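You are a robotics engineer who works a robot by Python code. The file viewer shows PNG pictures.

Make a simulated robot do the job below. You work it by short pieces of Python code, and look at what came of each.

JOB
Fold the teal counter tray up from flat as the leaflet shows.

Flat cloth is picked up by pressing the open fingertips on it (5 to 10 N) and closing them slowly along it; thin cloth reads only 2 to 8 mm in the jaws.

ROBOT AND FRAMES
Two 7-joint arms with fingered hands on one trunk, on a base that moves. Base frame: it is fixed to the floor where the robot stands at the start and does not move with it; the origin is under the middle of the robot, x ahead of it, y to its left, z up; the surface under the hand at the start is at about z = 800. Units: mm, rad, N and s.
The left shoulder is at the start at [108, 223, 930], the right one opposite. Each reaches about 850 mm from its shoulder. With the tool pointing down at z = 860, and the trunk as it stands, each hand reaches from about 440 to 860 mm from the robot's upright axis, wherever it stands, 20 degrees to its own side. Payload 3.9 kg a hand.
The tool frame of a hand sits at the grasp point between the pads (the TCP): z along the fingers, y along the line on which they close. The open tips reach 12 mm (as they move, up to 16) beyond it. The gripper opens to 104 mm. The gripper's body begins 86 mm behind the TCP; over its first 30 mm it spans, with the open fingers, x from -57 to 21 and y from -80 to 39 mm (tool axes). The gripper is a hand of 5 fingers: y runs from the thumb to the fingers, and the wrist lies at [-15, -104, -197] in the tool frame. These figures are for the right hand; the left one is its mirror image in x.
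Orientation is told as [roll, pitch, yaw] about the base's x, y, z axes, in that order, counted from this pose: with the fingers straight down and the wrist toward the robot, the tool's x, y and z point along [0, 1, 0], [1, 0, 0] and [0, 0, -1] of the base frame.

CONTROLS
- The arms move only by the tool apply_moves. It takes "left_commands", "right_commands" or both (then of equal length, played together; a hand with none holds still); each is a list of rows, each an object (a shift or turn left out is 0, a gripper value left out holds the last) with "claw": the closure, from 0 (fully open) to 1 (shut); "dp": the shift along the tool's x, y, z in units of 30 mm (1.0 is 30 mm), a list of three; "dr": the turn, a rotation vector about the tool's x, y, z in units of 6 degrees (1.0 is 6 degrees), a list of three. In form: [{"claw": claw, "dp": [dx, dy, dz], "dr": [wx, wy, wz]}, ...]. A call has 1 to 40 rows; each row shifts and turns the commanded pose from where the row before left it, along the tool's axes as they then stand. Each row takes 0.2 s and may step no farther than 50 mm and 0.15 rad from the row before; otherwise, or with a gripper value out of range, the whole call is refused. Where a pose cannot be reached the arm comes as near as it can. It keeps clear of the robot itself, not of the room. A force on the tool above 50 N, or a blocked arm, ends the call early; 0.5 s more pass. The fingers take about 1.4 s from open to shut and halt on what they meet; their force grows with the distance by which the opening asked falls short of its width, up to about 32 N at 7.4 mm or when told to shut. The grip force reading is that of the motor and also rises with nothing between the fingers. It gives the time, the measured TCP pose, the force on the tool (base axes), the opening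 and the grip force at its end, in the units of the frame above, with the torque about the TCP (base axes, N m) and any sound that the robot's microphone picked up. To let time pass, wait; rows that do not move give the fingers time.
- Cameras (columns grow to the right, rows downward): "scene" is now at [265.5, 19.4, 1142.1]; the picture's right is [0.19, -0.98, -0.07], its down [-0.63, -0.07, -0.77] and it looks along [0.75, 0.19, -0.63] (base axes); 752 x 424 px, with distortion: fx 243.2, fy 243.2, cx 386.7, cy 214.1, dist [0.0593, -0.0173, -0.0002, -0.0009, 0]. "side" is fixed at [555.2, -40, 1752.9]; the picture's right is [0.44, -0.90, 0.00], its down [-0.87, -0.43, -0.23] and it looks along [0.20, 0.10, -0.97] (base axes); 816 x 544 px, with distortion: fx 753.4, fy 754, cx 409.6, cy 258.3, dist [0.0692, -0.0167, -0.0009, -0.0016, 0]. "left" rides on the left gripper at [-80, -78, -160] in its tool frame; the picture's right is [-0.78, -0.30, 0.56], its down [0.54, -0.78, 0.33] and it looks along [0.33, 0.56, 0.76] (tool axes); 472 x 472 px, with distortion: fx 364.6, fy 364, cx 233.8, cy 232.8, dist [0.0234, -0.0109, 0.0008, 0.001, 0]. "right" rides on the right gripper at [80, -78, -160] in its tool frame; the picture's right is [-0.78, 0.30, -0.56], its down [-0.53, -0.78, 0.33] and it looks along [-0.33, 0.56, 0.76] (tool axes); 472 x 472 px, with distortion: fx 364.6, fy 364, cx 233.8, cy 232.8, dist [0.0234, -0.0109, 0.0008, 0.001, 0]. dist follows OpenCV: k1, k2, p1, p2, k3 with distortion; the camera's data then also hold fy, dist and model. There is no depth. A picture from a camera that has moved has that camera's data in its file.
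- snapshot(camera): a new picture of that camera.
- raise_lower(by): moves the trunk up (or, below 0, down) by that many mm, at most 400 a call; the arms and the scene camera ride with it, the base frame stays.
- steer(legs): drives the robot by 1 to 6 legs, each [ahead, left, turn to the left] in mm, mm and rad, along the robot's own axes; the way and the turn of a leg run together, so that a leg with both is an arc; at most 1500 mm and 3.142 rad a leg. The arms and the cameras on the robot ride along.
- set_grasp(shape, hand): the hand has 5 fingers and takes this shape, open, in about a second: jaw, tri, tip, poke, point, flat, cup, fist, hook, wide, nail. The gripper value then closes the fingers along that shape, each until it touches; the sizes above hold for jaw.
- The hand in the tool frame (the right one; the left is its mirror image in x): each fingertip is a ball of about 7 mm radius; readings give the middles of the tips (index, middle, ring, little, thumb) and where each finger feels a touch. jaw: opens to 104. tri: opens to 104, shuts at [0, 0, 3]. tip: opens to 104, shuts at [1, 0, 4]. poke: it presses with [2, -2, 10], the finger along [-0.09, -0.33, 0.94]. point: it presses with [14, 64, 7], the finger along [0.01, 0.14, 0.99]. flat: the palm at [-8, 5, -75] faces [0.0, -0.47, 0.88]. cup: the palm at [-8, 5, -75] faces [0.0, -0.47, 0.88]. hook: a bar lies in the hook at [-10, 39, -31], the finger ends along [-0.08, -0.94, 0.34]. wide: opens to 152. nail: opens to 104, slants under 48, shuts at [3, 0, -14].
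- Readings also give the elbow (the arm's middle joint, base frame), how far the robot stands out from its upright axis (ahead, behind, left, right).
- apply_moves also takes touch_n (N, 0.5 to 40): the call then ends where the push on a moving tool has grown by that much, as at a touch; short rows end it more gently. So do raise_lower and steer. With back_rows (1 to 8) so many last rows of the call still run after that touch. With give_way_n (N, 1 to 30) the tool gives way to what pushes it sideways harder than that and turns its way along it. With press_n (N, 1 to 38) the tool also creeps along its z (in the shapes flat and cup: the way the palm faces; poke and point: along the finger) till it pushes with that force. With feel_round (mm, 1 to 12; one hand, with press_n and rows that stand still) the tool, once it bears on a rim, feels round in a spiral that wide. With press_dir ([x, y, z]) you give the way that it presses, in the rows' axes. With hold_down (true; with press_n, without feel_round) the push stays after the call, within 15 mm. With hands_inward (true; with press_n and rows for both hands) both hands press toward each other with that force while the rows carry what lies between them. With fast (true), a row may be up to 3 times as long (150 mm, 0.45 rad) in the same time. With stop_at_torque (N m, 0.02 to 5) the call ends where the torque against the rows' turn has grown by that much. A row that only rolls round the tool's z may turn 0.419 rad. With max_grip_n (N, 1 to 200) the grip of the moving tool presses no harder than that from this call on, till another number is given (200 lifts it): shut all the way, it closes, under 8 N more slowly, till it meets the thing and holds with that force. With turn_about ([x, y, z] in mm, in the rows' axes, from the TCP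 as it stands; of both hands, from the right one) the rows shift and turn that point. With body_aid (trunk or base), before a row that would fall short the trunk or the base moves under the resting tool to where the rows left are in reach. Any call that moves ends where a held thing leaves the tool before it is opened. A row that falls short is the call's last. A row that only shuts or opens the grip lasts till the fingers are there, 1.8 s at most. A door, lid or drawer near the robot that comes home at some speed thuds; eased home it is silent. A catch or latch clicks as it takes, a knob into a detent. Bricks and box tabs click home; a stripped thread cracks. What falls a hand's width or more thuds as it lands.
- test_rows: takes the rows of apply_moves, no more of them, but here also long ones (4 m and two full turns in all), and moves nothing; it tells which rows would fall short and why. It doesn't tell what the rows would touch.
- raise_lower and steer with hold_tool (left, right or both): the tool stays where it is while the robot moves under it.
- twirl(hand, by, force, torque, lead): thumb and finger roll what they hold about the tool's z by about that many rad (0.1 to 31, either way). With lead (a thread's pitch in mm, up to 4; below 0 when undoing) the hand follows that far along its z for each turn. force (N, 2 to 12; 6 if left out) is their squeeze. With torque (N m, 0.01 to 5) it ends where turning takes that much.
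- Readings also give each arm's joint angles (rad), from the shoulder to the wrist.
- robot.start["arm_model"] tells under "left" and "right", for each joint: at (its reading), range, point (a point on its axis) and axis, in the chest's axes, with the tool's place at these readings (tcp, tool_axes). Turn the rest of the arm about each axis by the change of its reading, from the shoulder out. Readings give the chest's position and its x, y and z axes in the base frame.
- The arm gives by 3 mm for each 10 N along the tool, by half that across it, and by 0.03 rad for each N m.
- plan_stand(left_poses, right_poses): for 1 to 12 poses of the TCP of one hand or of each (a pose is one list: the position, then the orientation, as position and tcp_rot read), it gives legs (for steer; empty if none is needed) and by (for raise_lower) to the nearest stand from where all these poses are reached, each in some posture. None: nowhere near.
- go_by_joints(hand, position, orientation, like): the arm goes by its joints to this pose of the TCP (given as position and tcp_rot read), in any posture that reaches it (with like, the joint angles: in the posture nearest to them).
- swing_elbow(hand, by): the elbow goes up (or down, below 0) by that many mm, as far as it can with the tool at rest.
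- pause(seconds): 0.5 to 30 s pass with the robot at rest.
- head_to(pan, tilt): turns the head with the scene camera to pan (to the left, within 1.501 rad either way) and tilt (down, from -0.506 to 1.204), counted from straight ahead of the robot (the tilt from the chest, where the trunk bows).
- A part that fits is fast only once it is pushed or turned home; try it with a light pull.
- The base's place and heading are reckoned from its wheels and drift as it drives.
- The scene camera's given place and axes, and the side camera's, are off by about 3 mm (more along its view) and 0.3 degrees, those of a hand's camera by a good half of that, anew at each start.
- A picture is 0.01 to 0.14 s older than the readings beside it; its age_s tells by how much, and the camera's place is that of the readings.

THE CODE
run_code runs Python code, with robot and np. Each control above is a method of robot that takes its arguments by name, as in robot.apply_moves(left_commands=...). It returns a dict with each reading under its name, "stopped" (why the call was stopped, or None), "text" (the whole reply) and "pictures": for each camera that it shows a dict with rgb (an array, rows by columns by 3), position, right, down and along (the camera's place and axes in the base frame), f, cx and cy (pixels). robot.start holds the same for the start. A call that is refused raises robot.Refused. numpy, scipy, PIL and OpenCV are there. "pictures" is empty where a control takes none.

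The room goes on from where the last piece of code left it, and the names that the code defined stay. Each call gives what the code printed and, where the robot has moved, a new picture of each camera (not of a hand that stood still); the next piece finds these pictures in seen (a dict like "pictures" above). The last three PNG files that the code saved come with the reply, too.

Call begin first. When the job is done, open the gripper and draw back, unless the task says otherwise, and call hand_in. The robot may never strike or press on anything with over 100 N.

Request:
begin()

```text
The code runs in /workdir/runs/start0.
t: 0.0
left_position: [479.9, 200.1, 1083.8]
left_tcp_rot: [0.0, 0.001, 0.0]
left_ft_force: [-0.1, -0.6, 0.0]
left_ft_torque: [-0.02, 0.01, 0.0]
left_grip_width: 103.9
left_finger_force: 0.0
left_shape: jaw
left_fingertips: [[-6.4, 58.3, 2.9], [10.3, 58.7, 4.1], [27.6, 59.2, 0.3], [42.9, 56.8, -19.2], [0.1, -59.1, 2.6]]
left_joint angles: [2.506, 0.737, -1.087, 1.723, 1.59, -2.012, 0.979]
left_elbow: [314.9, 430.2, 1078.7]
right_position: [452.6, -124.1, 1117.1]
right_tcp_rot: [-0.002, 0.003, 0.0]
right_ft_force: [0.2, -0.8, 0.9]
right_ft_torque: [-0.01, 0.04, 0.03]
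right_grip_width: 103.5
right_finger_force: 0.0
right_shape: jaw
right_fingertips: [[5.6, 57.5, 3.4], [-11.0, 59.3, 3.4], [-28.2, 59.1, -0.3], [-43.6, 57.0, -18.8], [0.2, -59.2, 1.7]]
right_joint angles: [2.656, 0.541, -1.166, 1.628, -1.461, 2.012, -2.014]
right_elbow: [318.3, -372.4, 1127.4]
trunk travel left (down, up): [-75.0, 316.0]
robot x, y, heading: [3.0, 0.8, 0.002]
stands out: [556.0, 452.0, 509.0, 452.0]
chest position: [72.2, 0.6, 942.5]
chest axes: [[0.9375, -0.0001, -0.348], [0.0, 1.0, -0.0004], [0.348, 0.0004, 0.9375]]
head pan, tilt: [0.204, 0.333]
at 0 s; pictures: scene, right, left, side
```

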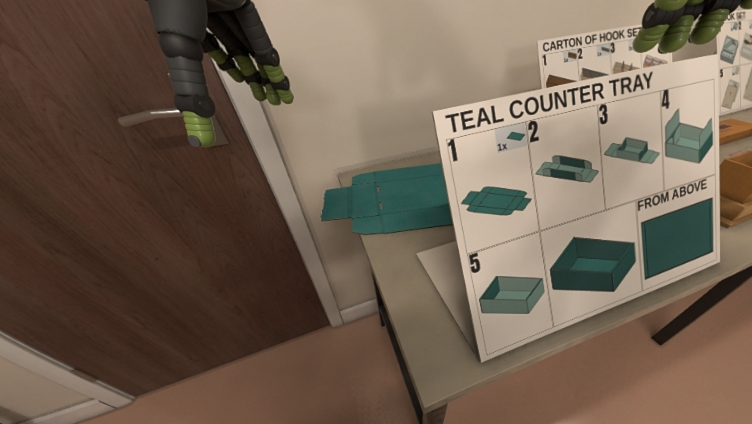

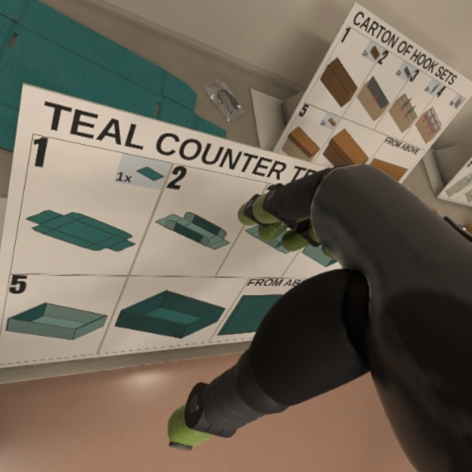

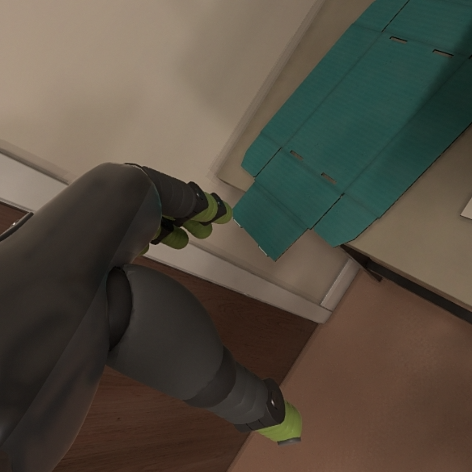

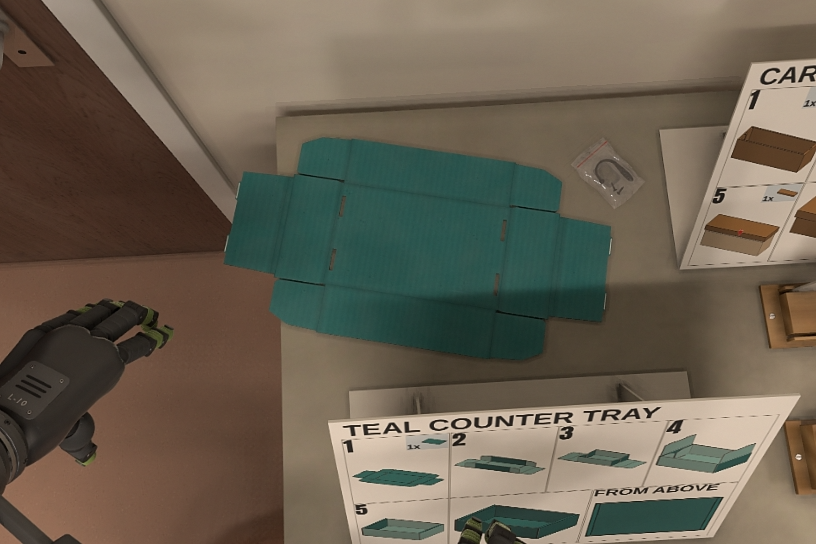

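```python
from PIL import Image
import cv2, json
P=robot.start['pictures']
print(robot.start.keys())
for k,v in P.items():
    print(k,{a:b for a,b in v.items() if a!='rgb'})
def crop(p,box,s,name):
    im=Image.fromarray(p['rgb'] if isinstance(p,dict) else p).crop(box)
    im=im.resize((int(im.width*s),int(im.height*s)),Image.LANCZOS); im.save(name)
crop(P['scene'],(420,50,740,370),4,'a.png')
crop(P['right'],(0,80,340,370),4,'b.png')
crop(P['side'],(200,110,660,390),3,'c.png')
print(robot.start['arm_model'])
```

```text
dict_keys(['stopped', 'text', 't', 'left_position', 'left_tcp_rot', 'left_ft_force', 'left_ft_torque', 'left_grip_width', 'left_finger_force', 'left_shape', 'left_fingertips', 'left_joint angles', 'left_elbow', 'right_position', 'right_tcp_rot', 'right_ft_force', 'right_ft_torque', 'right_grip_width', 'right_finger_force', 'right_shape', 'right_fingertips', 'right_joint angles', 'right_elbow', 'trunk travel left (down, up)', 'robot x, y, heading', 'stands out', 'chest position', 'chest axes', 'head pan, tilt', 'pictures', 'arm_model'])
scene {'position': array([ 265.5,   19.4, 1142.1]), 'right': array([ 0.1906, -0.9791, -0.0704]), 'down': array([-0.6292, -0.0668, -0.7743]), 'along': array([ 0.7535,  0.1918, -0.6289]), 'f': 243.2, 'cx': 386.7, 'cy': 214.1, 'fy': 243.2, 'dist': array([ 0.0593, -0.0173, -0.0002, -0.0009,  0.    ]), 'model': 'radial', 'age_s': 0.108}
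right {'position': array([ 377.4,  -42.5, 1278. ]), 'right': array([ 0.2962, -0.7775,  0.5549]), 'down': array([-0.7777, -0.5336, -0.3326]), 'along': array([ 0.5546, -0.333 , -0.7626]), 'f': 364.6, 'cx': 233.8, 'cy': 232.8, 'fy': 364.0, 'dist': array([ 0.0234, -0.0109,  0.0008,  0.001 ,  0.    ]), 'model': 'radial', 'age_s': 0.098}
left {'position': array([ 401.8,  120. , 1244.3]), 'right': array([-0.296 , -0.7771, -0.5553]), 'down': array([-0.7778,  0.5336, -0.3321]), 'along': array([ 0.5544,  0.3337, -0.7624]), 'f': 364.6, 'cx': 233.8, 'cy': 232.8, 'fy': 364.0, 'dist': array([ 0.0234, -0.0109,  0.0008,  0.001 ,  0.    ]), 'model': 'radial', 'age_s': 0.116}
side {'position': array([ 555.2,  -40. , 1752.9]), 'right': array([ 0.4409, -0.8976,  0.    ]), 'down': array([-0.8745, -0.4296, -0.2253]), 'along': array([ 0.2022,  0.0993, -0.9743]), 'f': 753.4, 'cx': 409.6, 'cy': 258.3, 'fy': 754.0, 'dist': array([ 0.0692, -0.0167, -0.0009, -0.0016,  0.    ]), 'model': 'radial', 'age_s': 0.116}
{'left': {'at': [2.50612, 0.73705, -1.08734, 1.72334, 1.59017, -2.01271, 0.97861], 'range': [[-1.15192, 2.96706], [-0.40143, 2.56563], [-2.56563, 2.56563], [0.03491, 2.51327], [-2.86234, 2.86234], [-2.00713, 2.00713], [-3.00197, 3.00197]], 'point': [[37.2, 153.2, 0.0], [37.2, 222.7, 0.0], [80.2, 288.7, 58.8], [180.2, 429.7, 210.8], [180.1, 368.4, 288.3], [161.8, 214.0, 423.0], [208.1, 214.1, 393.4]], 'axis': [[0.0001, -1.0, -0.0004], [-0.8064, -0.0003, 0.5913], [-0.4378, -0.6719, -0.5974], [0.8988, -0.344, -0.2717], [0.0892, 0.7504, -0.6549], [-0.4465, -0.5576, -0.6998], [-0.8429, -0.0001, 0.538]], 'slides': [False, False, False, False, False, False, False], 'tcp': [328.6, 199.1, 274.7], 'tool_axes': [[0.0003, 1.0, 0.0007], [0.937, -0.0005, 0.3494], [0.3494, 0.0005, -0.937]]}, 'right': {'at':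 [2.65639, 0.54192, -1.16675, 1.62874, -1.46102, 2.01236, -2.01411], 'range': [[-1.15192, 2.96706], [-0.40143, 2.56563], [-2.56563, 2.56563], [0.03491, 2.51327], [-2.86234, 2.86234], [-2.00713, 2.00713], [-3.00197, 3.00197]], 'point': [[37.3, -153.9, -0.1], [37.3, -223.4, -0.1], [76.3, -274.1, 74.5], [164.9, -376.7, 260.5], [158.1, -307.1, 330.3], [127.0, -139.3, 445.0], [173.3, -139.2, 415.4]], 'axis': [[0.0001, -1.0, -0.0004], [0.8859, 0.0003, -0.4639], [0.3975, -0.5159, 0.7588], [-0.9086, -0.3371, 0.2468], [-0.1513, 0.8161, 0.5578], [-0.4866, 0.4297, -0.7606], [0.8425, 0.0006, -0.5387]], 'slides': [False, False, False, False, False, False, False], 'tcp': [293.6, -124.1, 296.6], 'tool_axes': [[-0.0001, 1.0, 0.0009], [0.9372, -0.0002, 0.3487], [0.3487, 0.0009, -0.9372]]}}
at 0 s; pictures: a.png, b.png, c.png
```

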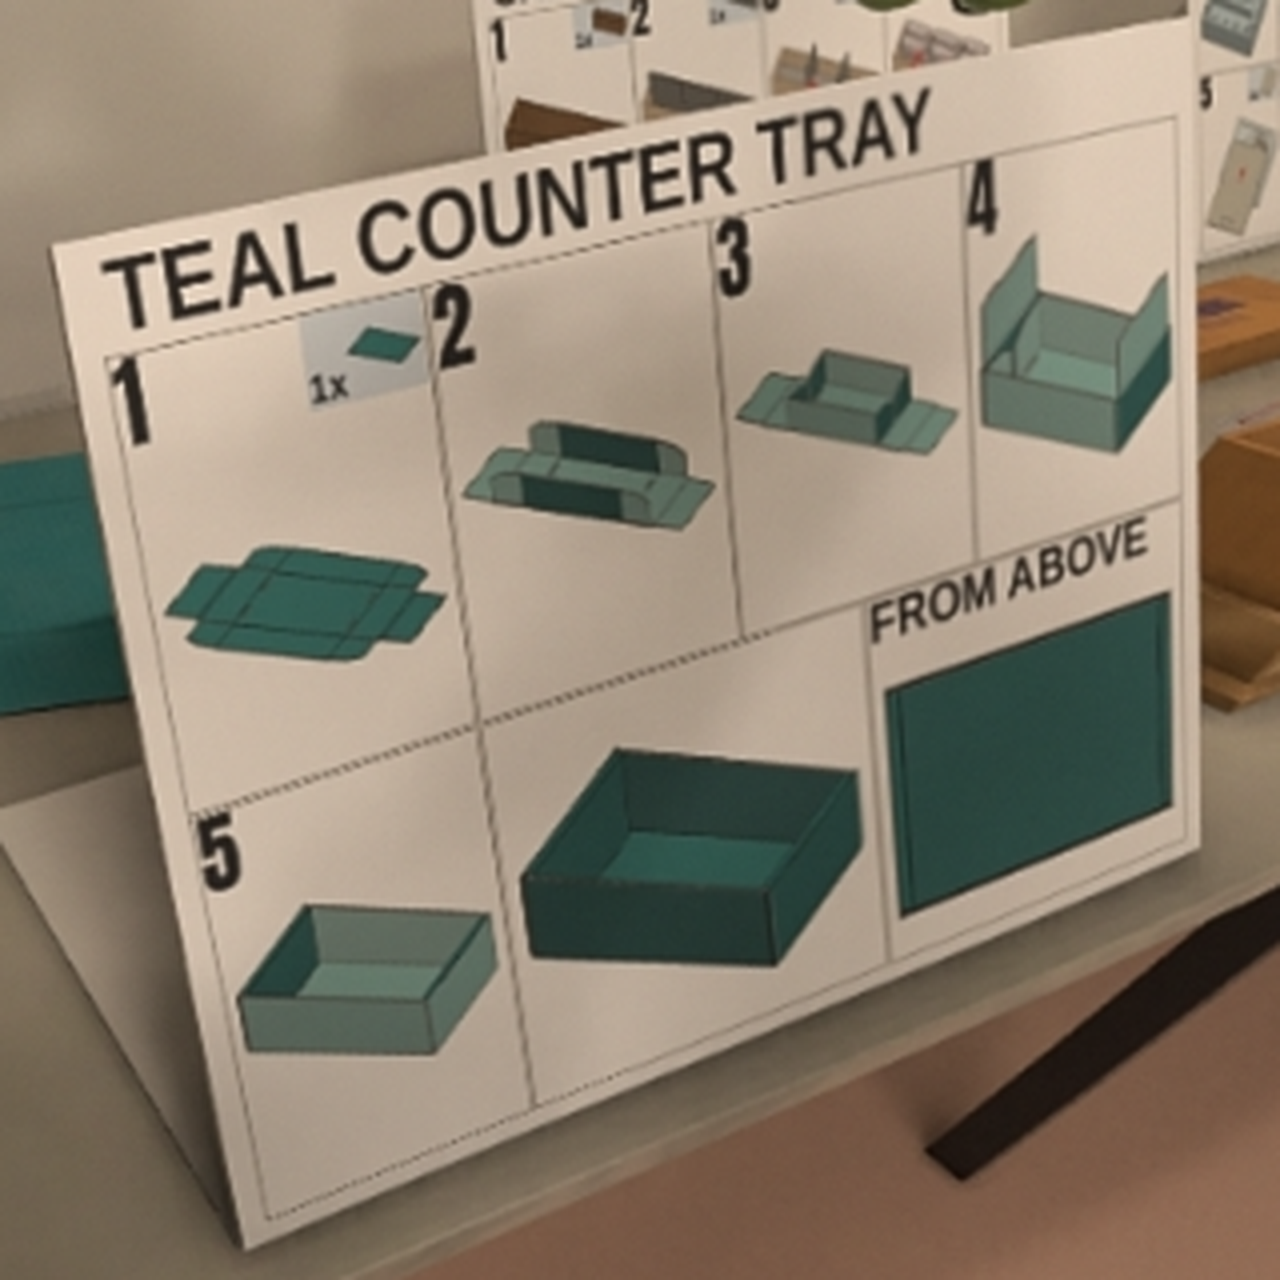

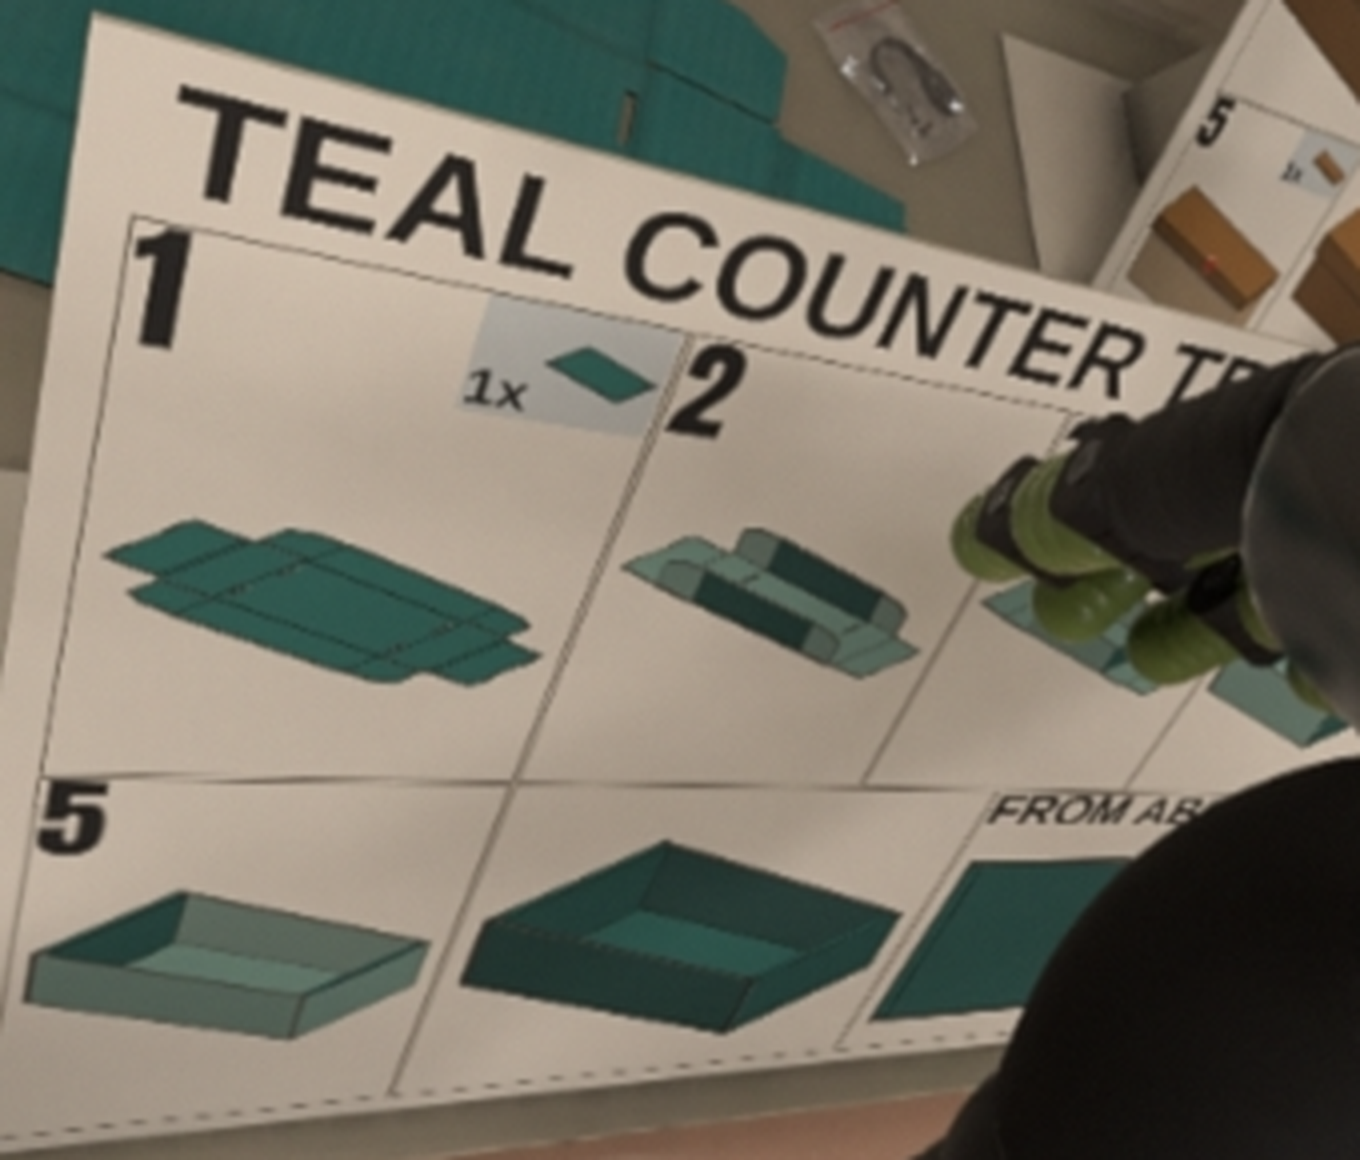

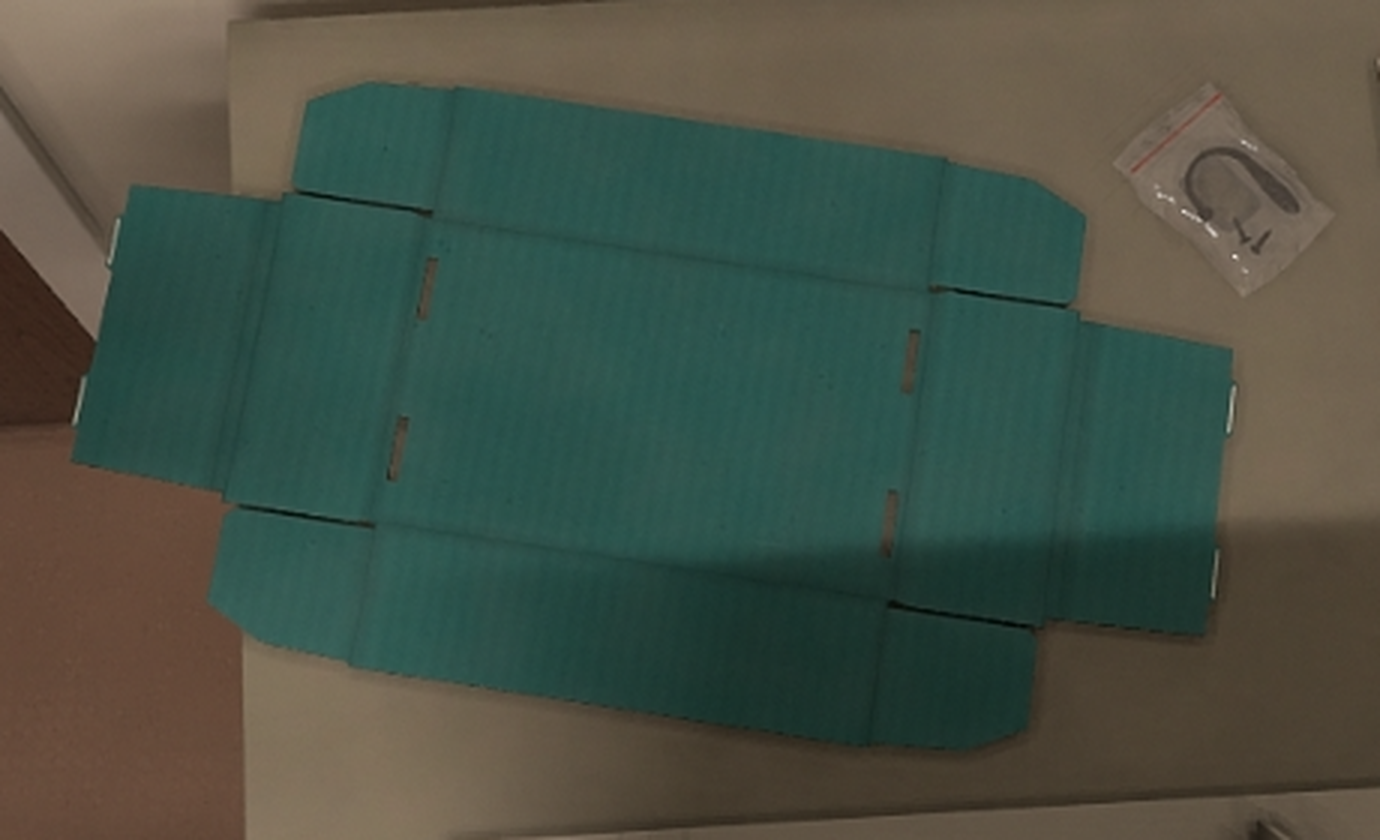

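```python
def K(p): return np.array([[p['f'],0,p['cx']],[0,p.get('fy',p['f']),p['cy']],[0,0,1]])
def ray(p,uv):
    x=cv2.undistortPoints(np.array([[uv]],float),K(p),np.array(p['dist'],float))[0,0]
    d=x[0]*p['right']+x[1]*p['down']+p['along']; return d/np.linalg.norm(d)
def onz(p,uv,z):
    d=ray(p,uv); return p['position']+d*(z-p['position'][2])/d[2]
def proj(p,X):
    X=np.atleast_2d(np.array(X,float))-p['position']
    c=np.stack([X@p['right'],X@p['down'],X@p['along']],1)
    return cv2.projectPoints(c,np.zeros(3),np.zeros(3),K(p),np.array(p['dist'],float))[0][:,0]
def tri(obs):
    A=np.zeros((3,3));b=np.zeros(3)
    for p,uv in obs:
        d=ray(p,uv);M=np.eye(3)-np.outer(d,d);A+=M;b+=M@p['position']
    X=np.linalg.solve(A,b)
    return X,[float(np.linalg.norm(np.cross(X-p['position'],ray(p,uv)))) for p,uv in obs]
np.set_printoptions(precision=1,suppress=True,linewidth=160)
S=P['side'];L=P['left']
def c3(u,v): return (200+u/3-.33,110+v/3-.33)
print(tri([(S,c3(427,288)),(L,(297,156))]))
print(tri([(S,c3(397,448)),(L,(328,178))]))
print(tri([(S,c3(910,361)),(L,(399,40))]))
print(tri([(S,c3(889,523)),(L,(443,53))]))
print('leaflet TL',tri([(S,(329,421)),(P['scene'],(433,111)),(P['right'],(23,83))]))
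print('leaflet TR',tri([(S,(800,395)),(P['scene'],(717,55))]))
for n,uv in dict(bTL=(432,216),bBL=(375,522),bTR=(930,290),bBR=(890,603),wTL=(456,87),wTR=(946,157),wBL=(350,665),wBR=(870,744),eL1=(283,194),eL2=(224,498),iL1=(131,185),iL2=(73,460),eR1=(1079,312),eR2=(1038,627),iR1=(1232,349),iR2=(1205,635),earTL=(294,189),earTR=(1073,303)).items():
    print(n,onz(S,c3(*uv),803))
for n,uv in dict(tabTL=(276,117),tabL=(284,540),tabT=(740,90),baseL=(349,390),baseR=(688,372),base2=(660,129),base2b=(681,268),bag=(607,172)).items():
    print(n,onz(S,uv,800))
Sc=P['scene']
print(onz(Sc,(424,414),800),onz(Sc,(337,176),800),onz(Sc,(481,362),800),onz(Sc,(720,262),800))
print('floor',onz(Sc,(336,326),0),onz(Sc,(132,400),0),onz(Sc,(378,312),0),onz(Sc,(0,345),0))
```

```text
(array([777.6, 168.7, 800. ]), [0.26869720064299224, 0.2686972006430925])
(array([707.2, 146.7, 804.8]), [0.6728931636316825, 0.672893163631661])
(array([840.2, -35.9, 802.4]), [0.04113135538568776, 0.04113135538560767])
(array([770.7, -57.4, 804.1]), [0.21409328957967222, 0.21409328957956214])
leaflet TL (array([ 534.1,   29.9, 1063.1]), [1.2774346918438464, 2.5017639357516543, 3.4001484269571187])
leaflet TR (array([ 740.3, -335.7, 1061.6]), [1.016418611826411, 1.0164186118264227])
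bTL [807.2 180.9 803. ]
bBL [674.4 139.8 803. ]
bTR [873.1 -30.3 803. ]
bBR [739.7 -72.4 803. ]
wTL [865.6 198.9 803. ]
wTR [932.1 -11.2 803. ]
wBL [615.4 120.8 803. ]
wBR [681.9 -89.7 803. ]
eL1 [787.2 244.4 803. ]
eL2 [655.3 202.5 803. ]
iL1 [761.3 306.1 803. ]
iL2 [641.5 268.2 803. ]
eR1 [892.5 -92.8 803. ]
eR2 [ 757.9 -132.8  803. ]
iR1 [ 906.2 -158.8  803. ]
iR2 [ 785.9 -197.   803. ]
earTL [791.4 241.1 803. ]
earTR [895.1 -88.8 803. ]
tabTL [849. 305. 800.]
tabL [380.6  39.5 800. ]
tabT [1158.2 -240.6  800. ]
baseL [568.8  50.6 800. ]
baseR [ 775.4 -317.9  800. ]
base2 [1060.4 -166.   800. ]
base2b [ 895.2 -261.7  800. ]
bag [ 973.8 -126.3  800. ]
[341.8  17.3 800. ] [828.7 297.5 800. ] [404.2 -47.8 800. ] [ 614.6 -415.6  800. ]
floor [772.5 448.1   0. ] [ 373.8 1156.5    0. ] [870.8 263.3   0. ] [ 434.4 2064.7    0. ]
at 0 s; pictures: none, as the robot has not moved
```

```python
import time
ims=[]
for pan,tilt in [(0,1.2),(1.2,0.6),(-0.9,0.4),(0.7,0.0)]:
    r=robot.head_to(pan=pan,tilt=tilt)
    p=r['pictures'].get('scene') or robot.snapshot(camera='scene')['pictures']['scene']
    ims.append(p)
Image.fromarray(np.vstack([np.hstack([ims[0]['rgb'],ims[1]['rgb']]),np.hstack([ims[2]['rgb'],ims[3]['rgb']])])).save('a.png')
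look0=ims
r=robot.head_to(pan=0.2,tilt=0.33)
print(r['text'])
```

```text
t: 9.2
left_position: [480.1, 200.4, 1083.6]
left_tcp_rot: [0.0, 0.001, 0.0]
left_ft_force: [1.0, -0.2, 0.2]
left_ft_torque: [-0.01, 0.0, 0.0]
left_grip_width: 103.9
left_finger_force: 0.0
left_shape: jaw
left_fingertips: [[-6.4, 58.3, 2.9], [10.3, 58.7, 4.1], [27.6, 59.2, 0.3], [42.9, 56.8, -19.2], [0.1, -59.1, 2.6]]
left_joint angles: [2.506, 0.737, -1.087, 1.723, 1.59, -2.012, 0.977]
left_elbow: [314.9, 430.2, 1078.7]
right_position: [452.8, -123.8, 1117.1]
right_tcp_rot: [-0.002, 0.005, 0.0]
right_ft_force: [-0.4, 0.1, 0.2]
right_ft_torque: [0.02, 0.02, 0.01]
right_grip_width: 103.5
right_finger_force: 0.0
right_shape: jaw
right_fingertips: [[5.6, 57.5, 3.4], [-11.0, 59.3, 3.4], [-28.2, 59.1, -0.3], [-43.6, 57.0, -18.8], [0.2, -59.2, 1.7]]
right_joint angles: [2.656, 0.541, -1.168, 1.627, -1.461, 2.012, -2.014]
right_elbow: [318.3, -372.4, 1127.4]
trunk travel left (down, up): [-75.0, 316.0]
robot x, y, heading: [3.0, 0.8, 0.002]
stands out: [556.0, 452.0, 509.0, 452.0]
chest position: [72.2, 0.6, 942.5]
chest axes: [[0.9375, -0.0001, -0.348], [0.0, 1.0, -0.0004], [0.348, 0.0004, 0.9375]]
head pan, tilt: [0.199, 0.33]
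at 9 s; pictures: scene, side, a.png
```

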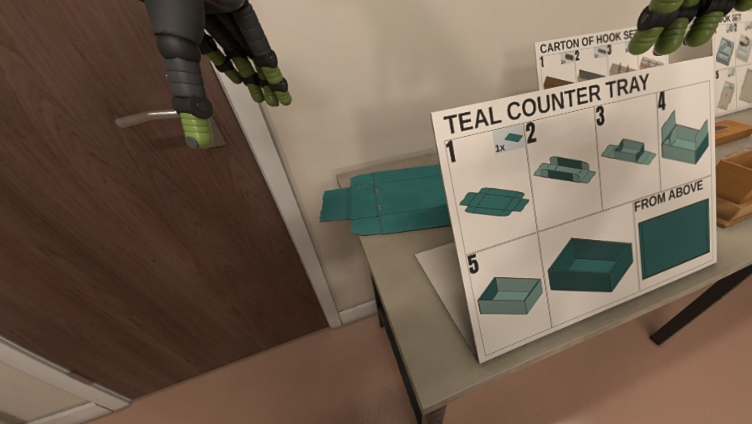

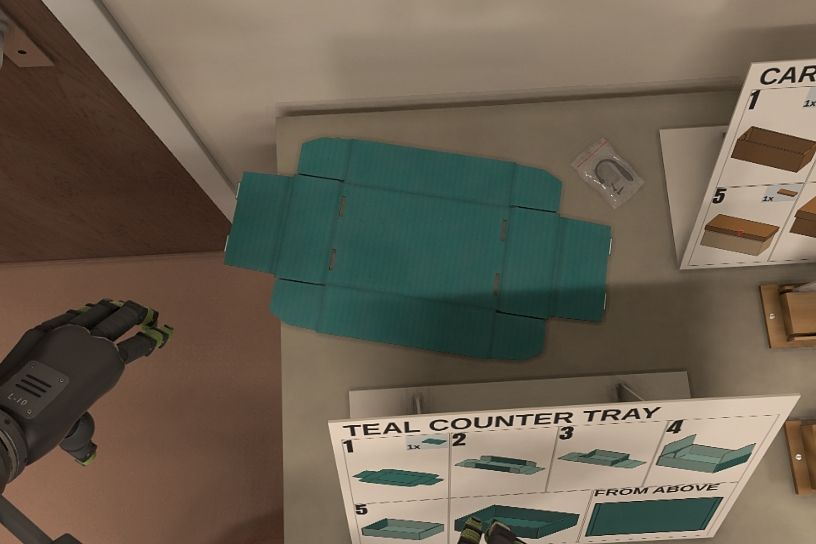

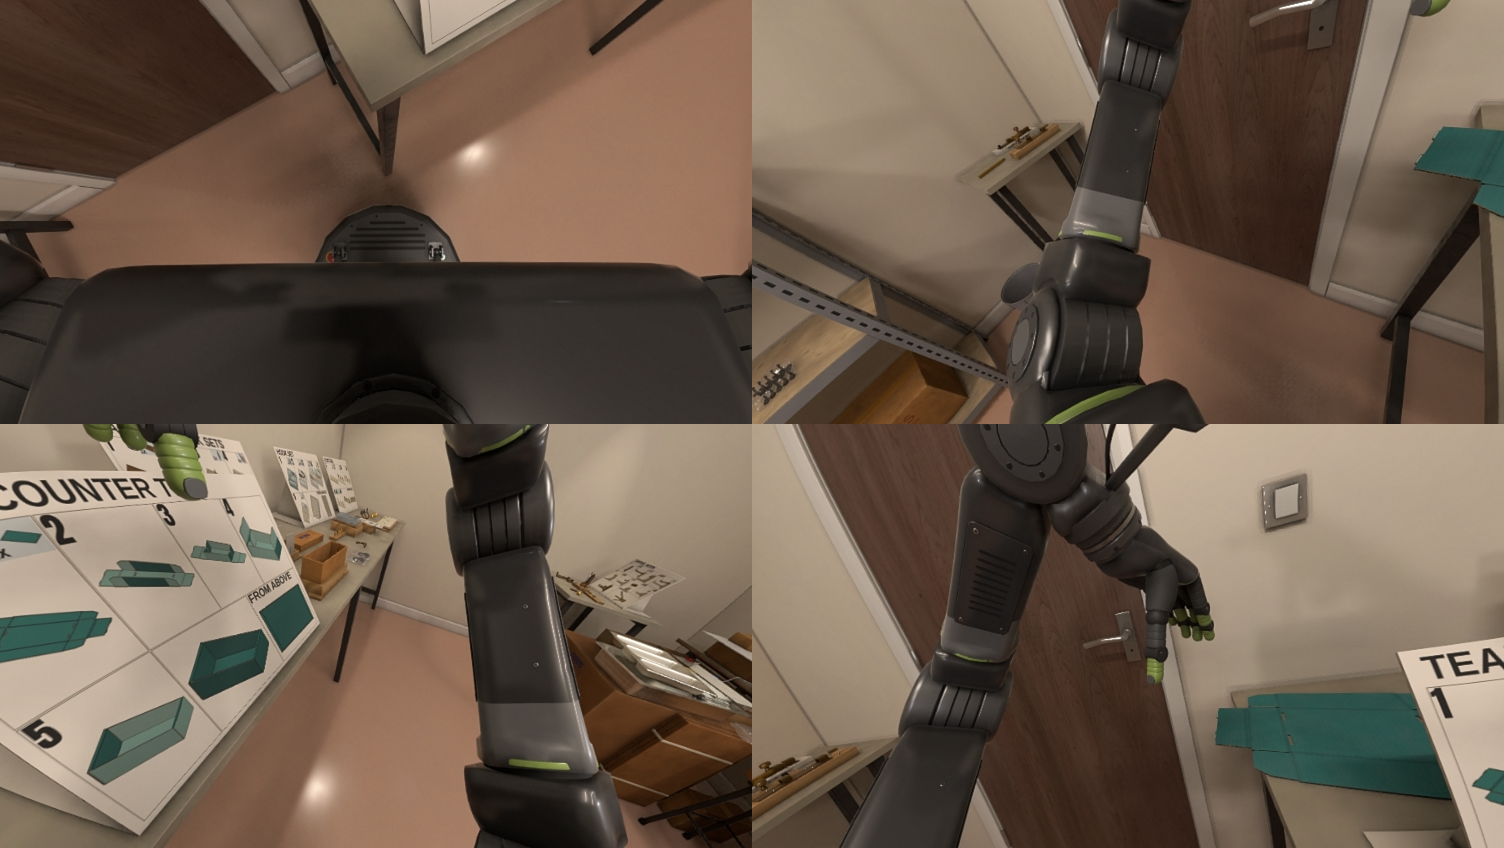

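```python
from scipy.spatial.transform import Rotation as Rot
C0=np.array([849,305,0.]);Aax=np.array([0.870,0.493,0]);Bax=np.array([-0.493,0.870,0])
def ab(X): d=np.array(X,float)-C0; return np.array([d@Aax,d@Bax,d[2]])
p=look0[1]
print('door handle', )
h=tri([(look0[3],(1086-752,643-424)),(p,(1255-752,20)),(Sc,(122,121))]);print(h,ab(h[0]))
h=tri([(look0[3],(1127-752,638-424)),(S,(5,30))]);print(h,ab(h[0]))
for n,uv,z in [('doorR',(1314-752,285),0),('doorL',(1150-752,238),0),('skirt',(1400-752,325),0),('shelfleg',(1005-752,380),0),('corner',(975-752,335),0),('smalltab',(958-752,180),800),('smalltab',(990-752,190),800),('smalltab',(1083-752,122),800)]:
    X=onz(p,uv,z);print(n,X,ab(X))
p=look0[0]
for z in (0,150,300): print('basefront',z,onz(p,(388,206),z),onz(p,(318,255),z))
print('leg',onz(p,(388,175),0),ab(onz(p,(388,175),0)))
print('corner',ab(onz(p,(372,106),800)))
r=robot.raise_lower(by=250)
print(r['text'])
```

```text
door handle
(array([ 636.4,  595.1, 1017.4]), [4.8871366299761965, 0.6170241728130361, 4.699384441880123]) [ -41.9  357.2 1017.4]
(array([745.9, 541.7, 995.9]), [1.4156659045589413, 1.415665904559029]) [ 27.  256.7 995.9]
doorR [805.1 475.7   0. ] [ 46.  170.2   0. ]
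doorL [ 324.3 1196.4    0. ] [ -17.  1034.2    0. ]
skirt [894.3 232.2   0. ] [  3.5 -85.6   0. ]
shelfleg [-656.5  840.2    0. ] [-1045.9  1207.8     0. ]
corner [-871.7 1209.5    0. ] [-1051.1  1635.2     0. ]
smalltab [-338.5 1317.7  800. ] [-533.8 1466.5  800. ]
smalltab [-158.7 1033.1  800. ] [-517.7 1130.3  800. ]
smalltab [ 276.2 1283.4  800. ] [ -16.  1133.6  800. ]
basefront 0 [263.4  -6.    0. ] [ 45.5 304.8   0. ]
basefront 150 [255.8  -5.1 150. ] [ 67.9 262.9 150. ]
basefront 300 [248.3  -4.2 300. ] [ 90.4 221.  300. ]
leg [402.5  -6.1   0. ] [-541.8  -50.5    0. ]
corner [-583.    0.  800.]
t: 12.9
left_position: [480.3, 200.3, 1332.4]
left_tcp_rot: [-0.003, 0.007, -0.002]
left_ft_force: [0.2, 0.0, 0.1]
left_ft_torque: [-0.03, -0.01, -0.01]
left_grip_width: 103.9
left_finger_force: 0.1
left_shape: jaw
left_fingertips: [[-6.4, 58.3, 2.9], [10.3, 58.7, 4.1], [27.6, 59.2, 0.3], [42.9, 56.8, -19.2], [0.1, -59.1, 2.6]]
left_joint angles: [1.894, 0.593, -0.902, 1.532, 1.244, -2.011, 0.77]
left_elbow: [281.1, 393.4, 1307.5]
right_position: [455.1, -122.3, 1365.9]
right_tcp_rot: [-0.003, 0.005, 0.0]
right_ft_force: [0.2, 0.1, 0.5]
right_ft_torque: [0.02, -0.01, -0.01]
right_grip_width: 103.5
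right_finger_force: 0.0
right_shape: jaw
right_fingertips: [[5.6, 57.5, 3.4], [-11.0, 59.3, 3.4], [-28.2, 59.1, -0.3], [-43.6, 57.0, -18.8], [0.2, -59.2, 1.7]]
right_joint angles: [2.18, 0.494, -1.223, 1.47, -1.655, 1.887, -2.189]
right_elbow: [260.5, -357.9, 1381.4]
trunk travel left (down, up): [-325.0, 66.0]
robot x, y, heading: [3.0, 0.8, 0.002]
stands out: [556.0, 352.0, 475.0, 438.0]
chest position: [-23.0, 0.5, 1209.5]
chest axes: [[0.9998, 0.0, -0.0195], [0.0, 1.0, -0.0005], [0.0195, 0.0005, 0.9998]]
head pan, tilt: [0.199, 0.33]
at 13 s; pictures: scene, right, left, side
```

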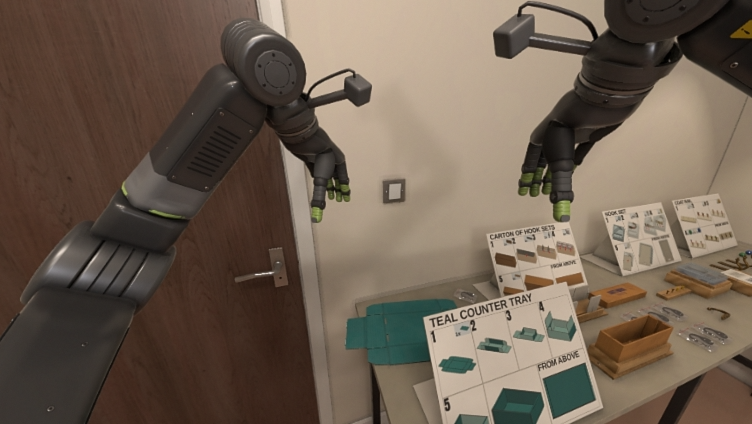

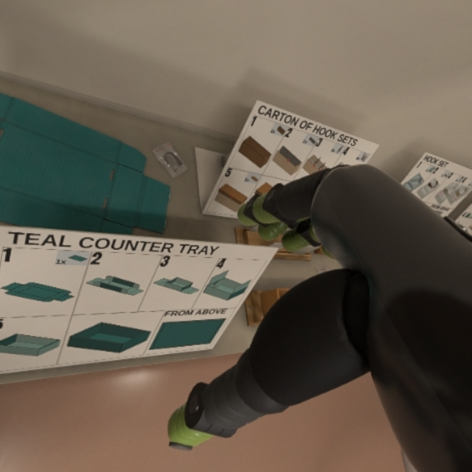

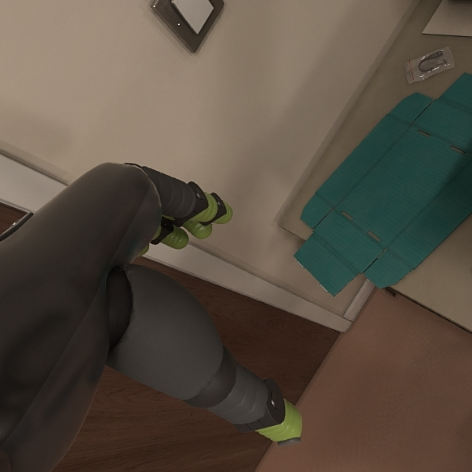

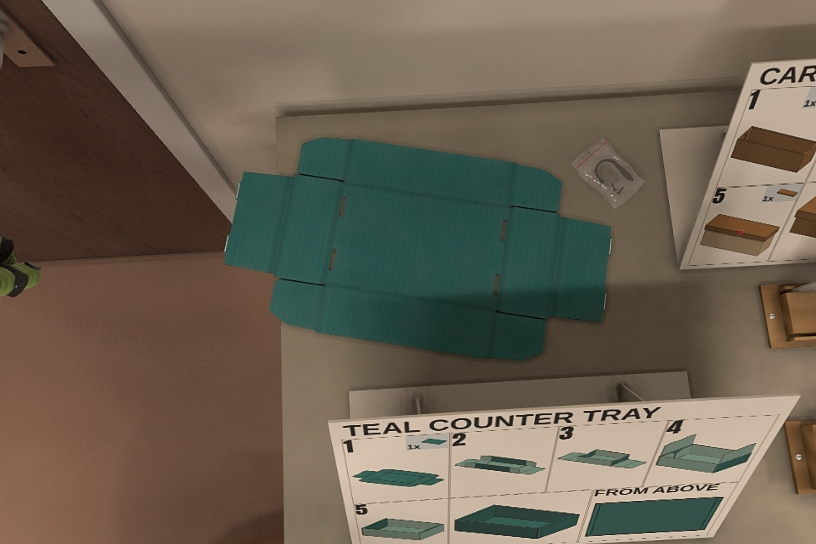

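```python
lib = r'''
import numpy as np, cv2
from PIL import Image, ImageDraw
from scipy.spatial.transform import Rotation as Rot
R0=np.array([[0,1,0],[1,0,0],[0,0,-1.]]).T
def rpy2R(r): return Rot.from_euler('xyz',r).as_matrix()@R0
def R2rpy(R): return Rot.from_matrix(R@R0.T).as_euler('xyz')
def rv(v): return Rot.from_rotvec(np.array(v,float)).as_matrix()
def Rz(d): return rv([0,0,np.radians(d)])
def Ry(d): return rv([0,np.radians(d),0])
def Rx(d): return rv([np.radians(d),0,0])
def unit(v): v=np.array(v,float); return v/np.linalg.norm(v)
ST={}
def upd(r):
    for k,v in r.items():
        if k not in('pictures',): ST[k]=v
    for k,v in (r.get('pictures') or {}).items(): PIC[k]=v
    return r
PIC={}
def pose(h): return np.array(ST[h+'_position'],float),rpy2R(ST[h+'_tcp_rot'])
AM=robot.start['arm_model']
def fk(h,q,chest=None):
    m=AM[h];R=np.eye(3);t=np.zeros(3);pts=[];axs=[]
    for i in range(7):
        p=R@np.array(m['point'][i])+t;a=R@unit(m['axis'][i]);pts.append(p);axs.append(a)
        Q=rv(a*(q[i]-m['at'][i]));R=Q@R;t=Q@(t-p)+p
    tcp=R@np.array(m['tcp'])+t;T=R@np.array(m['tool_axes']).T
    cp,cR=chest if chest is not None else (np.array(ST['chest position']),np.array(ST['chest axes']).T)
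    return cR@tcp+cp,cR@T,np.array(pts)@cR.T+cp,np.array(axs)@cR.T
def rows_between(p0,Ra,p1,Rb,step=30,ang=0.12,n=None):
    w=Rot.from_matrix(Ra.T@Rb).as_rotvec()
    if n is None: n=max(1,int(np.ceil(np.linalg.norm(p1-p0)/step-1e-6)),int(np.ceil(np.linalg.norm(w)/ang-1e-6)))
    return [(p0+(p1-p0)*(i+1)/n,Ra@rv(w*(i+1)/n)) for i in range(n)]
def to_rows(p0,Ra,seq,claw=None):
    rows=[]
    for i,(p,R) in enumerate(seq):
        d={'dp':[float(x) for x in Ra.T@(p-p0)/30],'dr':[float(x) for x in Rot.from_matrix(Ra.T@R).as_rotvec()/np.radians(6)]}
        if claw is not None: d['claw']=float(claw[i] if hasattr(claw,'__len__') else claw)
        rows.append(d);p0,Ra=p,R
    return rows
def path(h,wps,step=30,ang=0.12):
    p,R=pose(h);seq=[]
    for (p1,R1) in wps:
        p1=p if p1 is None else np.array(p1,float); R1=R if R1 is None else R1
        seq+=rows_between(p,R,p1,R1,step,ang);p,R=p1,R1
    return seq
def brief(r,hs=('left','right')):
    s='t=%.1f stop=%s'%(r['t'],r['stopped'])
    for h in hs:
        s+='\n %s p=%s rpy=%s F=%s w=%.1f gf=%.1f el=%s'%(h[0],np.round(r[h+'_position'],1),np.round(np.degrees(r[h+'_tcp_rot']),1),np.round(r[h+'_ft_force'],1),r[h+'_grip_width'],r[h+'_finger_force'],np.round(r[h+'_elbow']))
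    for k in r:
        if k not in KNOWN: s+='\n  %s: %s'%(k,r[k])
    print(s)
KNOWN=set(robot.start.keys())
'''
open('/workdir/lib.py','w').write(lib); exec(lib)
upd(r)
for h in ('left','right'):
    t,T,pts,axs=fk(h,ST[h+'_joint angles']);print(t,pose(h)[0],np.degrees(R2rpy(T)),pts[3],ST[h+'_elbow'])
    print(pts)
sw=tri([(seen['scene'],(394,191)),(seen['left'],(192,8)),(look0[3],(1284-752,502-424))]);print(sw,ab(sw[0]))
hd=tri([(seen['scene'],(237,279)),(look0[3],(1086-752,643-424)),(Sc,(122,121))]);print(hd,ab(hd[0]))
l2=tri([(seen['scene'],(487,234)),(S,(751,63)),(seen['right'],(258,100))]);print(l2,ab(l2[0]))
```

```text
[ 476.9  199.2 1333.8] [ 480.3  200.3 1332.4] [-0.1  0.  -0.1] [ 277.8  393.3 1305.1] [281.1, 393.4, 1307.5]
[[  14.2  153.7 1208.7]
 [  14.2  223.2 1208.7]
 [  91.9  278.1 1233.3]
 [ 277.8  393.3 1305.1]
 [ 318.7  344.2 1380.4]
 [ 372.6  214.9 1531.1]
 [ 405.5  214.8 1487.2]]
[ 452.  -123.4 1366.9] [ 455.1 -122.3 1365.9] [-0.1 -0.   0. ] [ 257.1 -361.6 1380.5] [260.5, -357.9, 1381.4]
[[  14.3 -153.4 1208.7]
 [  14.3 -222.9 1208.8]
 [  86.  -269.5 1257.2]
 [ 257.1 -361.6 1380.5]
 [ 295.7 -297.6 1445.1]
 [ 347.5 -138.1 1564.1]
 [ 380.6 -138.1 1520.2]]
(array([ 941.9,  166. , 1239.3]), [2.5314416008276392, 1.104826408473941, 1.6069305061676529]) [  12.3 -166.7 1239.3]
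(array([ 636.5,  595.9, 1017.4]), [0.5794678019250387, 5.0561252300416335, 4.51140104913068]) [ -41.5  357.8 1017.4]
(array([1024.1, -187.2, 1063.6]), [3.720837927346708, 2.9935313644713717, 4.042779025482053]) [ -90.3 -514.5 1063.6]
at 13 s; pictures: none, as the robot has not moved
```

```python
lib2 = r'''
def play(seqs,claw=None,test=False,quiet=False,hold=0,**kw):
    # seqs: dict hand->list of (p,R)
    claw=claw or {}
    n=max(len(s) for s in seqs.values())
    cmd={}
    for h,s in seqs.items():
        s=list(s)+[s[-1]]*(n-len(s)+hold)
        c=claw.get(h)
        if hasattr(c,'__len__'): c=list(c)+[c[-1]]*(len(s)-len(c))
        cmd[h+'_commands']=to_rows(*pose(h),s,c)
    n+=hold
    if test:
        r=robot.test_rows(**cmd);print(r['text']);return r
    for i in range(0,n,40):
        r=upd(robot.apply_moves(**{k:v[i:i+40] for k,v in cmd.items()},**kw))
        if r['stopped']: break
    if not quiet: brief(r,tuple(seqs))
    return r
def go(h,p=None,R=None,claw=None,step=30,ang=0.12,**kw):
    return play({h:path(h,[(p,R)],step,ang)},claw={h:claw},**kw)
def snap(c):
    return upd(robot.snapshot(camera=c))['pictures'][c]
def shape(h,s):
    r=upd(robot.set_grasp(shape=s,hand=h));return r
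def tips(h):
    p,R=pose(h);return np.array(ST[h+'_fingertips'])@R.T+p
'''
open('/workdir/lib2.py','w').write(lib2); exec(lib2)
Rs=np.array([[0,0,1],[.88,-.47,0],[.47,.88,0]]).T
Rs=Rot.from_matrix(Rs).as_matrix()
go('right',[590,-60,1290],Rs,test=True)
r=go('right',[590,-60,1290],Rs)
```

```text
every row is in reach
right fingertips at the last pose, as now bent (base frame): [[641.0, -86.0, 1299.0], [642.0, -86.0, 1282.0], [640.0, -89.0, 1265.0], [630.0, -105.0, 1250.0], [537.0, -32.0, 1292.0]]
t=16.3 stop=None
 r p=[ 589.9  -60.5 1292.7] rpy=[ 90.4  -0.2 -28.3] F=[-0.9 -1.3 -0.3] w=103.6 gf=0.0 el=[ 270. -424. 1144.]
  right joints allow a turn about the tool's z of: [6.283, -0.175]
at 16 s; pictures: scene, right, side
```

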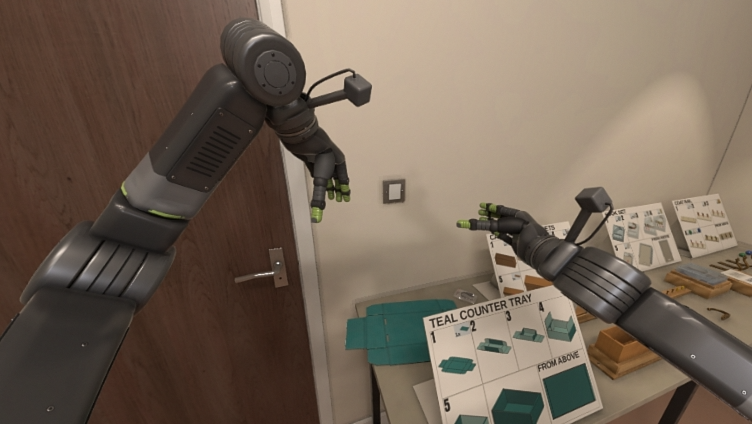

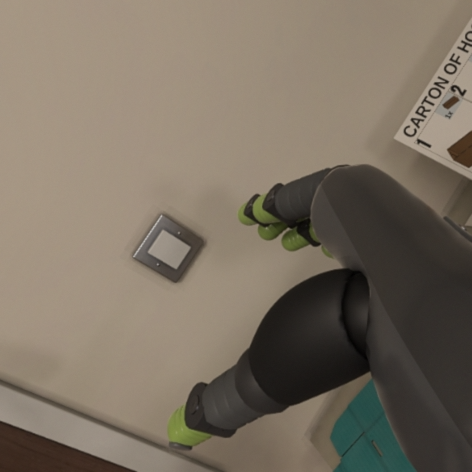

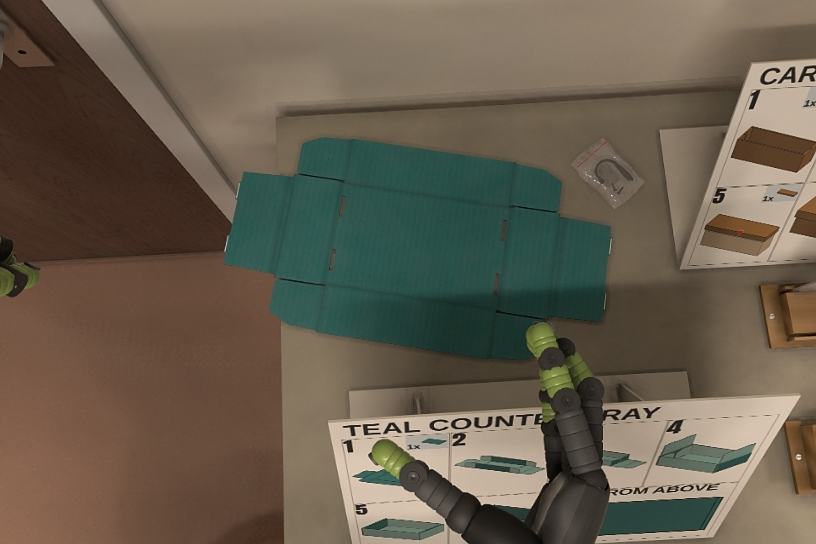

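```python
KNOWN|={"right joints allow a turn about the tool's z of","left joints allow a turn about the tool's z of"}
r=go('right',[700,0,1290],Rs)
def rect(p,O,U,V,ur,vr,s=3,grid=20,gain=1.0):
    us=np.arange(ur[0],ur[1],1/s);vs=np.arange(vr[0],vr[1],1/s)
    uu,vv=np.meshgrid(us,vs)
    X=np.array(O)+uu[...,None]*np.array(U)+vv[...,None]*np.array(V)
    X=X-p['position'];z=X@p['along'];x=X@p['right']/z;y=X@p['down']/z
    k1,k2,p1,p2,k3=p['dist'];r2=x*x+y*y;f=1+k1*r2+k2*r2*r2
    xd=x*f+2*p1*x*y+p2*(r2+2*x*x);yd=y*f+p1*(r2+2*y*y)+2*p2*x*y
    mx=(xd*p['f']+p['cx']);my=(yd*p.get('fy',p['f'])+p['cy']);bad=(z<=0)|(r2>4);mx[bad]=-1;my[bad]=-1
    im=cv2.remap(p['rgb'],mx.astype('f4'),my.astype('f4'),cv2.INTER_CUBIC)
    im=np.clip(im*float(gain),0,255).astype('u1')
    if grid:
        ov=im.copy()
        for u in range(int(np.ceil(ur[0]/grid)*grid),int(ur[1]),grid):
            c=int((u-ur[0])*s);cv2.line(ov,(c,0),(c,im.shape[0]),(255,255,0) if u==0 else (255,255,255),1)
        for v in range(int(np.ceil(vr[0]/grid)*grid),int(vr[1]),grid):
            c=int((v-vr[0])*s);cv2.line(ov,(0,c),(im.shape[1],c),(255,255,0) if v==0 else (255,255,255),1)
        im=cv2.addWeighted(im,.75,ov,.25,0)
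        for u in range(int(np.ceil(ur[0]/grid)*grid),int(ur[1]),grid): cv2.putText(im,str(u),(int((u-ur[0])*s)-10,12),0,.36,(255,255,0),1)
        for v in range(int(np.ceil(vr[0]/grid)*grid),int(vr[1]),grid): cv2.putText(im,str(v),(0,int((v-vr[0])*s)+4),0,.36,(255,255,0),1)
    return im
def tile(ims,n,name):
    H=max(i.shape[0] for i in ims);W=max(i.shape[1] for i in ims)
    ims=[np.pad(i,((0,H-i.shape[0]),(0,W-i.shape[1]),(0,0))) for i in ims]
    while len(ims)%n: ims.append(np.zeros_like(ims[0]))
    Image.fromarray(np.vstack([np.hstack(ims[i:i+n]) for i in range(0,len(ims),n)])).save(name)
ims=[];SH={}
for s,c in [('jaw',0),('jaw',1),('point',0),('poke',0),('flat',0),('nail',0.6),('nail',1),('hook',0),('tip',0),('wide',0),('tri',1),('cup',0)]:
    if ST['right_shape']!=s: shape('right',s)
    if c: upd(robot.apply_moves(right_commands=[{'claw':c}]))
    pc=snap('side');p,R=pose('right')
    im=rect(pc,p,R[:,1],R[:,2],(-100,130),(-140,30),s=2.2,gain=1.4);cv2.putText(im,f'{s} {c}',(330,40),0,.8,(255,0,0),2);ims.append(im)
    SH[s,c]=np.array(ST['right_fingertips']);print(s,c,ST['right_grip_width'],ST['right_fingertips'])
tile(ims[:6],3,'a.png');tile(ims[6:],3,'b.png')
```

```text
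t=18.6 stop=None
 r p=[ 699.2    0.8 1288.5] rpy=[ 90.   0. -28.] F=[0.1 0.2 0.2] w=103.6 gf=0.2 el=[ 320. -332. 1164.]
jaw 0 103.6 [[5.6, 57.5, 3.4], [-11.0, 59.3, 3.4], [-28.2, 59.1, -0.3], [-43.6, 57.0, -18.8], [0.2, -59.2, 1.7]]
jaw 1 0.1 [[6.5, 3.4, 4.9], [-11.1, 3.2, 4.5], [-27.1, 3.9, 0.1], [-43.1, 42.7, -12.1], [0.3, -7.5, 3.7]]
point 0 0.1 [[13.6, 64.0, -1.0], [-10.3, -7.8, -52.0], [-24.9, -9.7, -56.1], [-38.2, -10.7, -60.8], [18.7, 33.2, -25.5]]
poke 0 0.1 [[2.3, 2.7, 4.4], [-8.9, -3.5, -40.9], [-24.9, -6.6, -51.4], [-38.7, -8.8, -53.3], [11.9, 1.8, -39.3]]
flat 0 0.1 [[9.5, 93.7, -19.7], [-11.0, 102.7, -16.1], [-32.5, 92.1, -18.0], [-55.2, 68.1, -29.0], [43.6, 53.4, -45.7]]
nail 0.6 42.7 [[0.8, 28.3, -13.7], [-9.5, -3.4, -47.0], [-25.4, -8.0, -55.1], [-37.7, -7.4, -62.4], [1.3, -29.2, -14.9]]
nail 1 0.1 [[4.2, 4.1, -14.0], [-9.2, -4.7, -47.8], [-24.8, -6.6, -56.5], [-35.8, -7.9, -62.0], [1.5, -5.6, -15.4]]
hook 0 40.1 [[7.9, 36.3, -13.9], [-9.6, 39.8, -8.5], [-28.1, 36.0, -15.4], [-47.8, 25.8, -28.4], [49.2, 49.1, -42.9]]
tip 0 93.5 [[-0.6, 57.5, 1.6], [-8.4, -2.9, -44.0], [-24.7, -7.4, -50.6], [-37.0, -7.5, -57.9], [7.7, -54.7, 3.6]]
wide 0 150.0 [[6.0, 82.4, -11.8], [-10.8, 77.0, -10.1], [-28.3, 77.0, -13.2], [-46.3, 66.5, -26.9], [2.4, -82.6, -13.6]]
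tri 1 5.3 [[8.8, 3.8, 3.4], [-8.6, 3.5, 3.5], [-24.3, -6.3, -56.1], [-35.5, -8.1, -62.8], [0.2, -19.2, 2.8]]
cup 0 45.4 [[19.8, 91.8, -20.0], [-10.1, 104.2, -16.6], [-36.5, 91.2, -17.7], [-64.4, 65.9, -29.1], [54.3, 38.8, -34.0]]
at 44 s; pictures: scene, right, side, a.png, b.png
```

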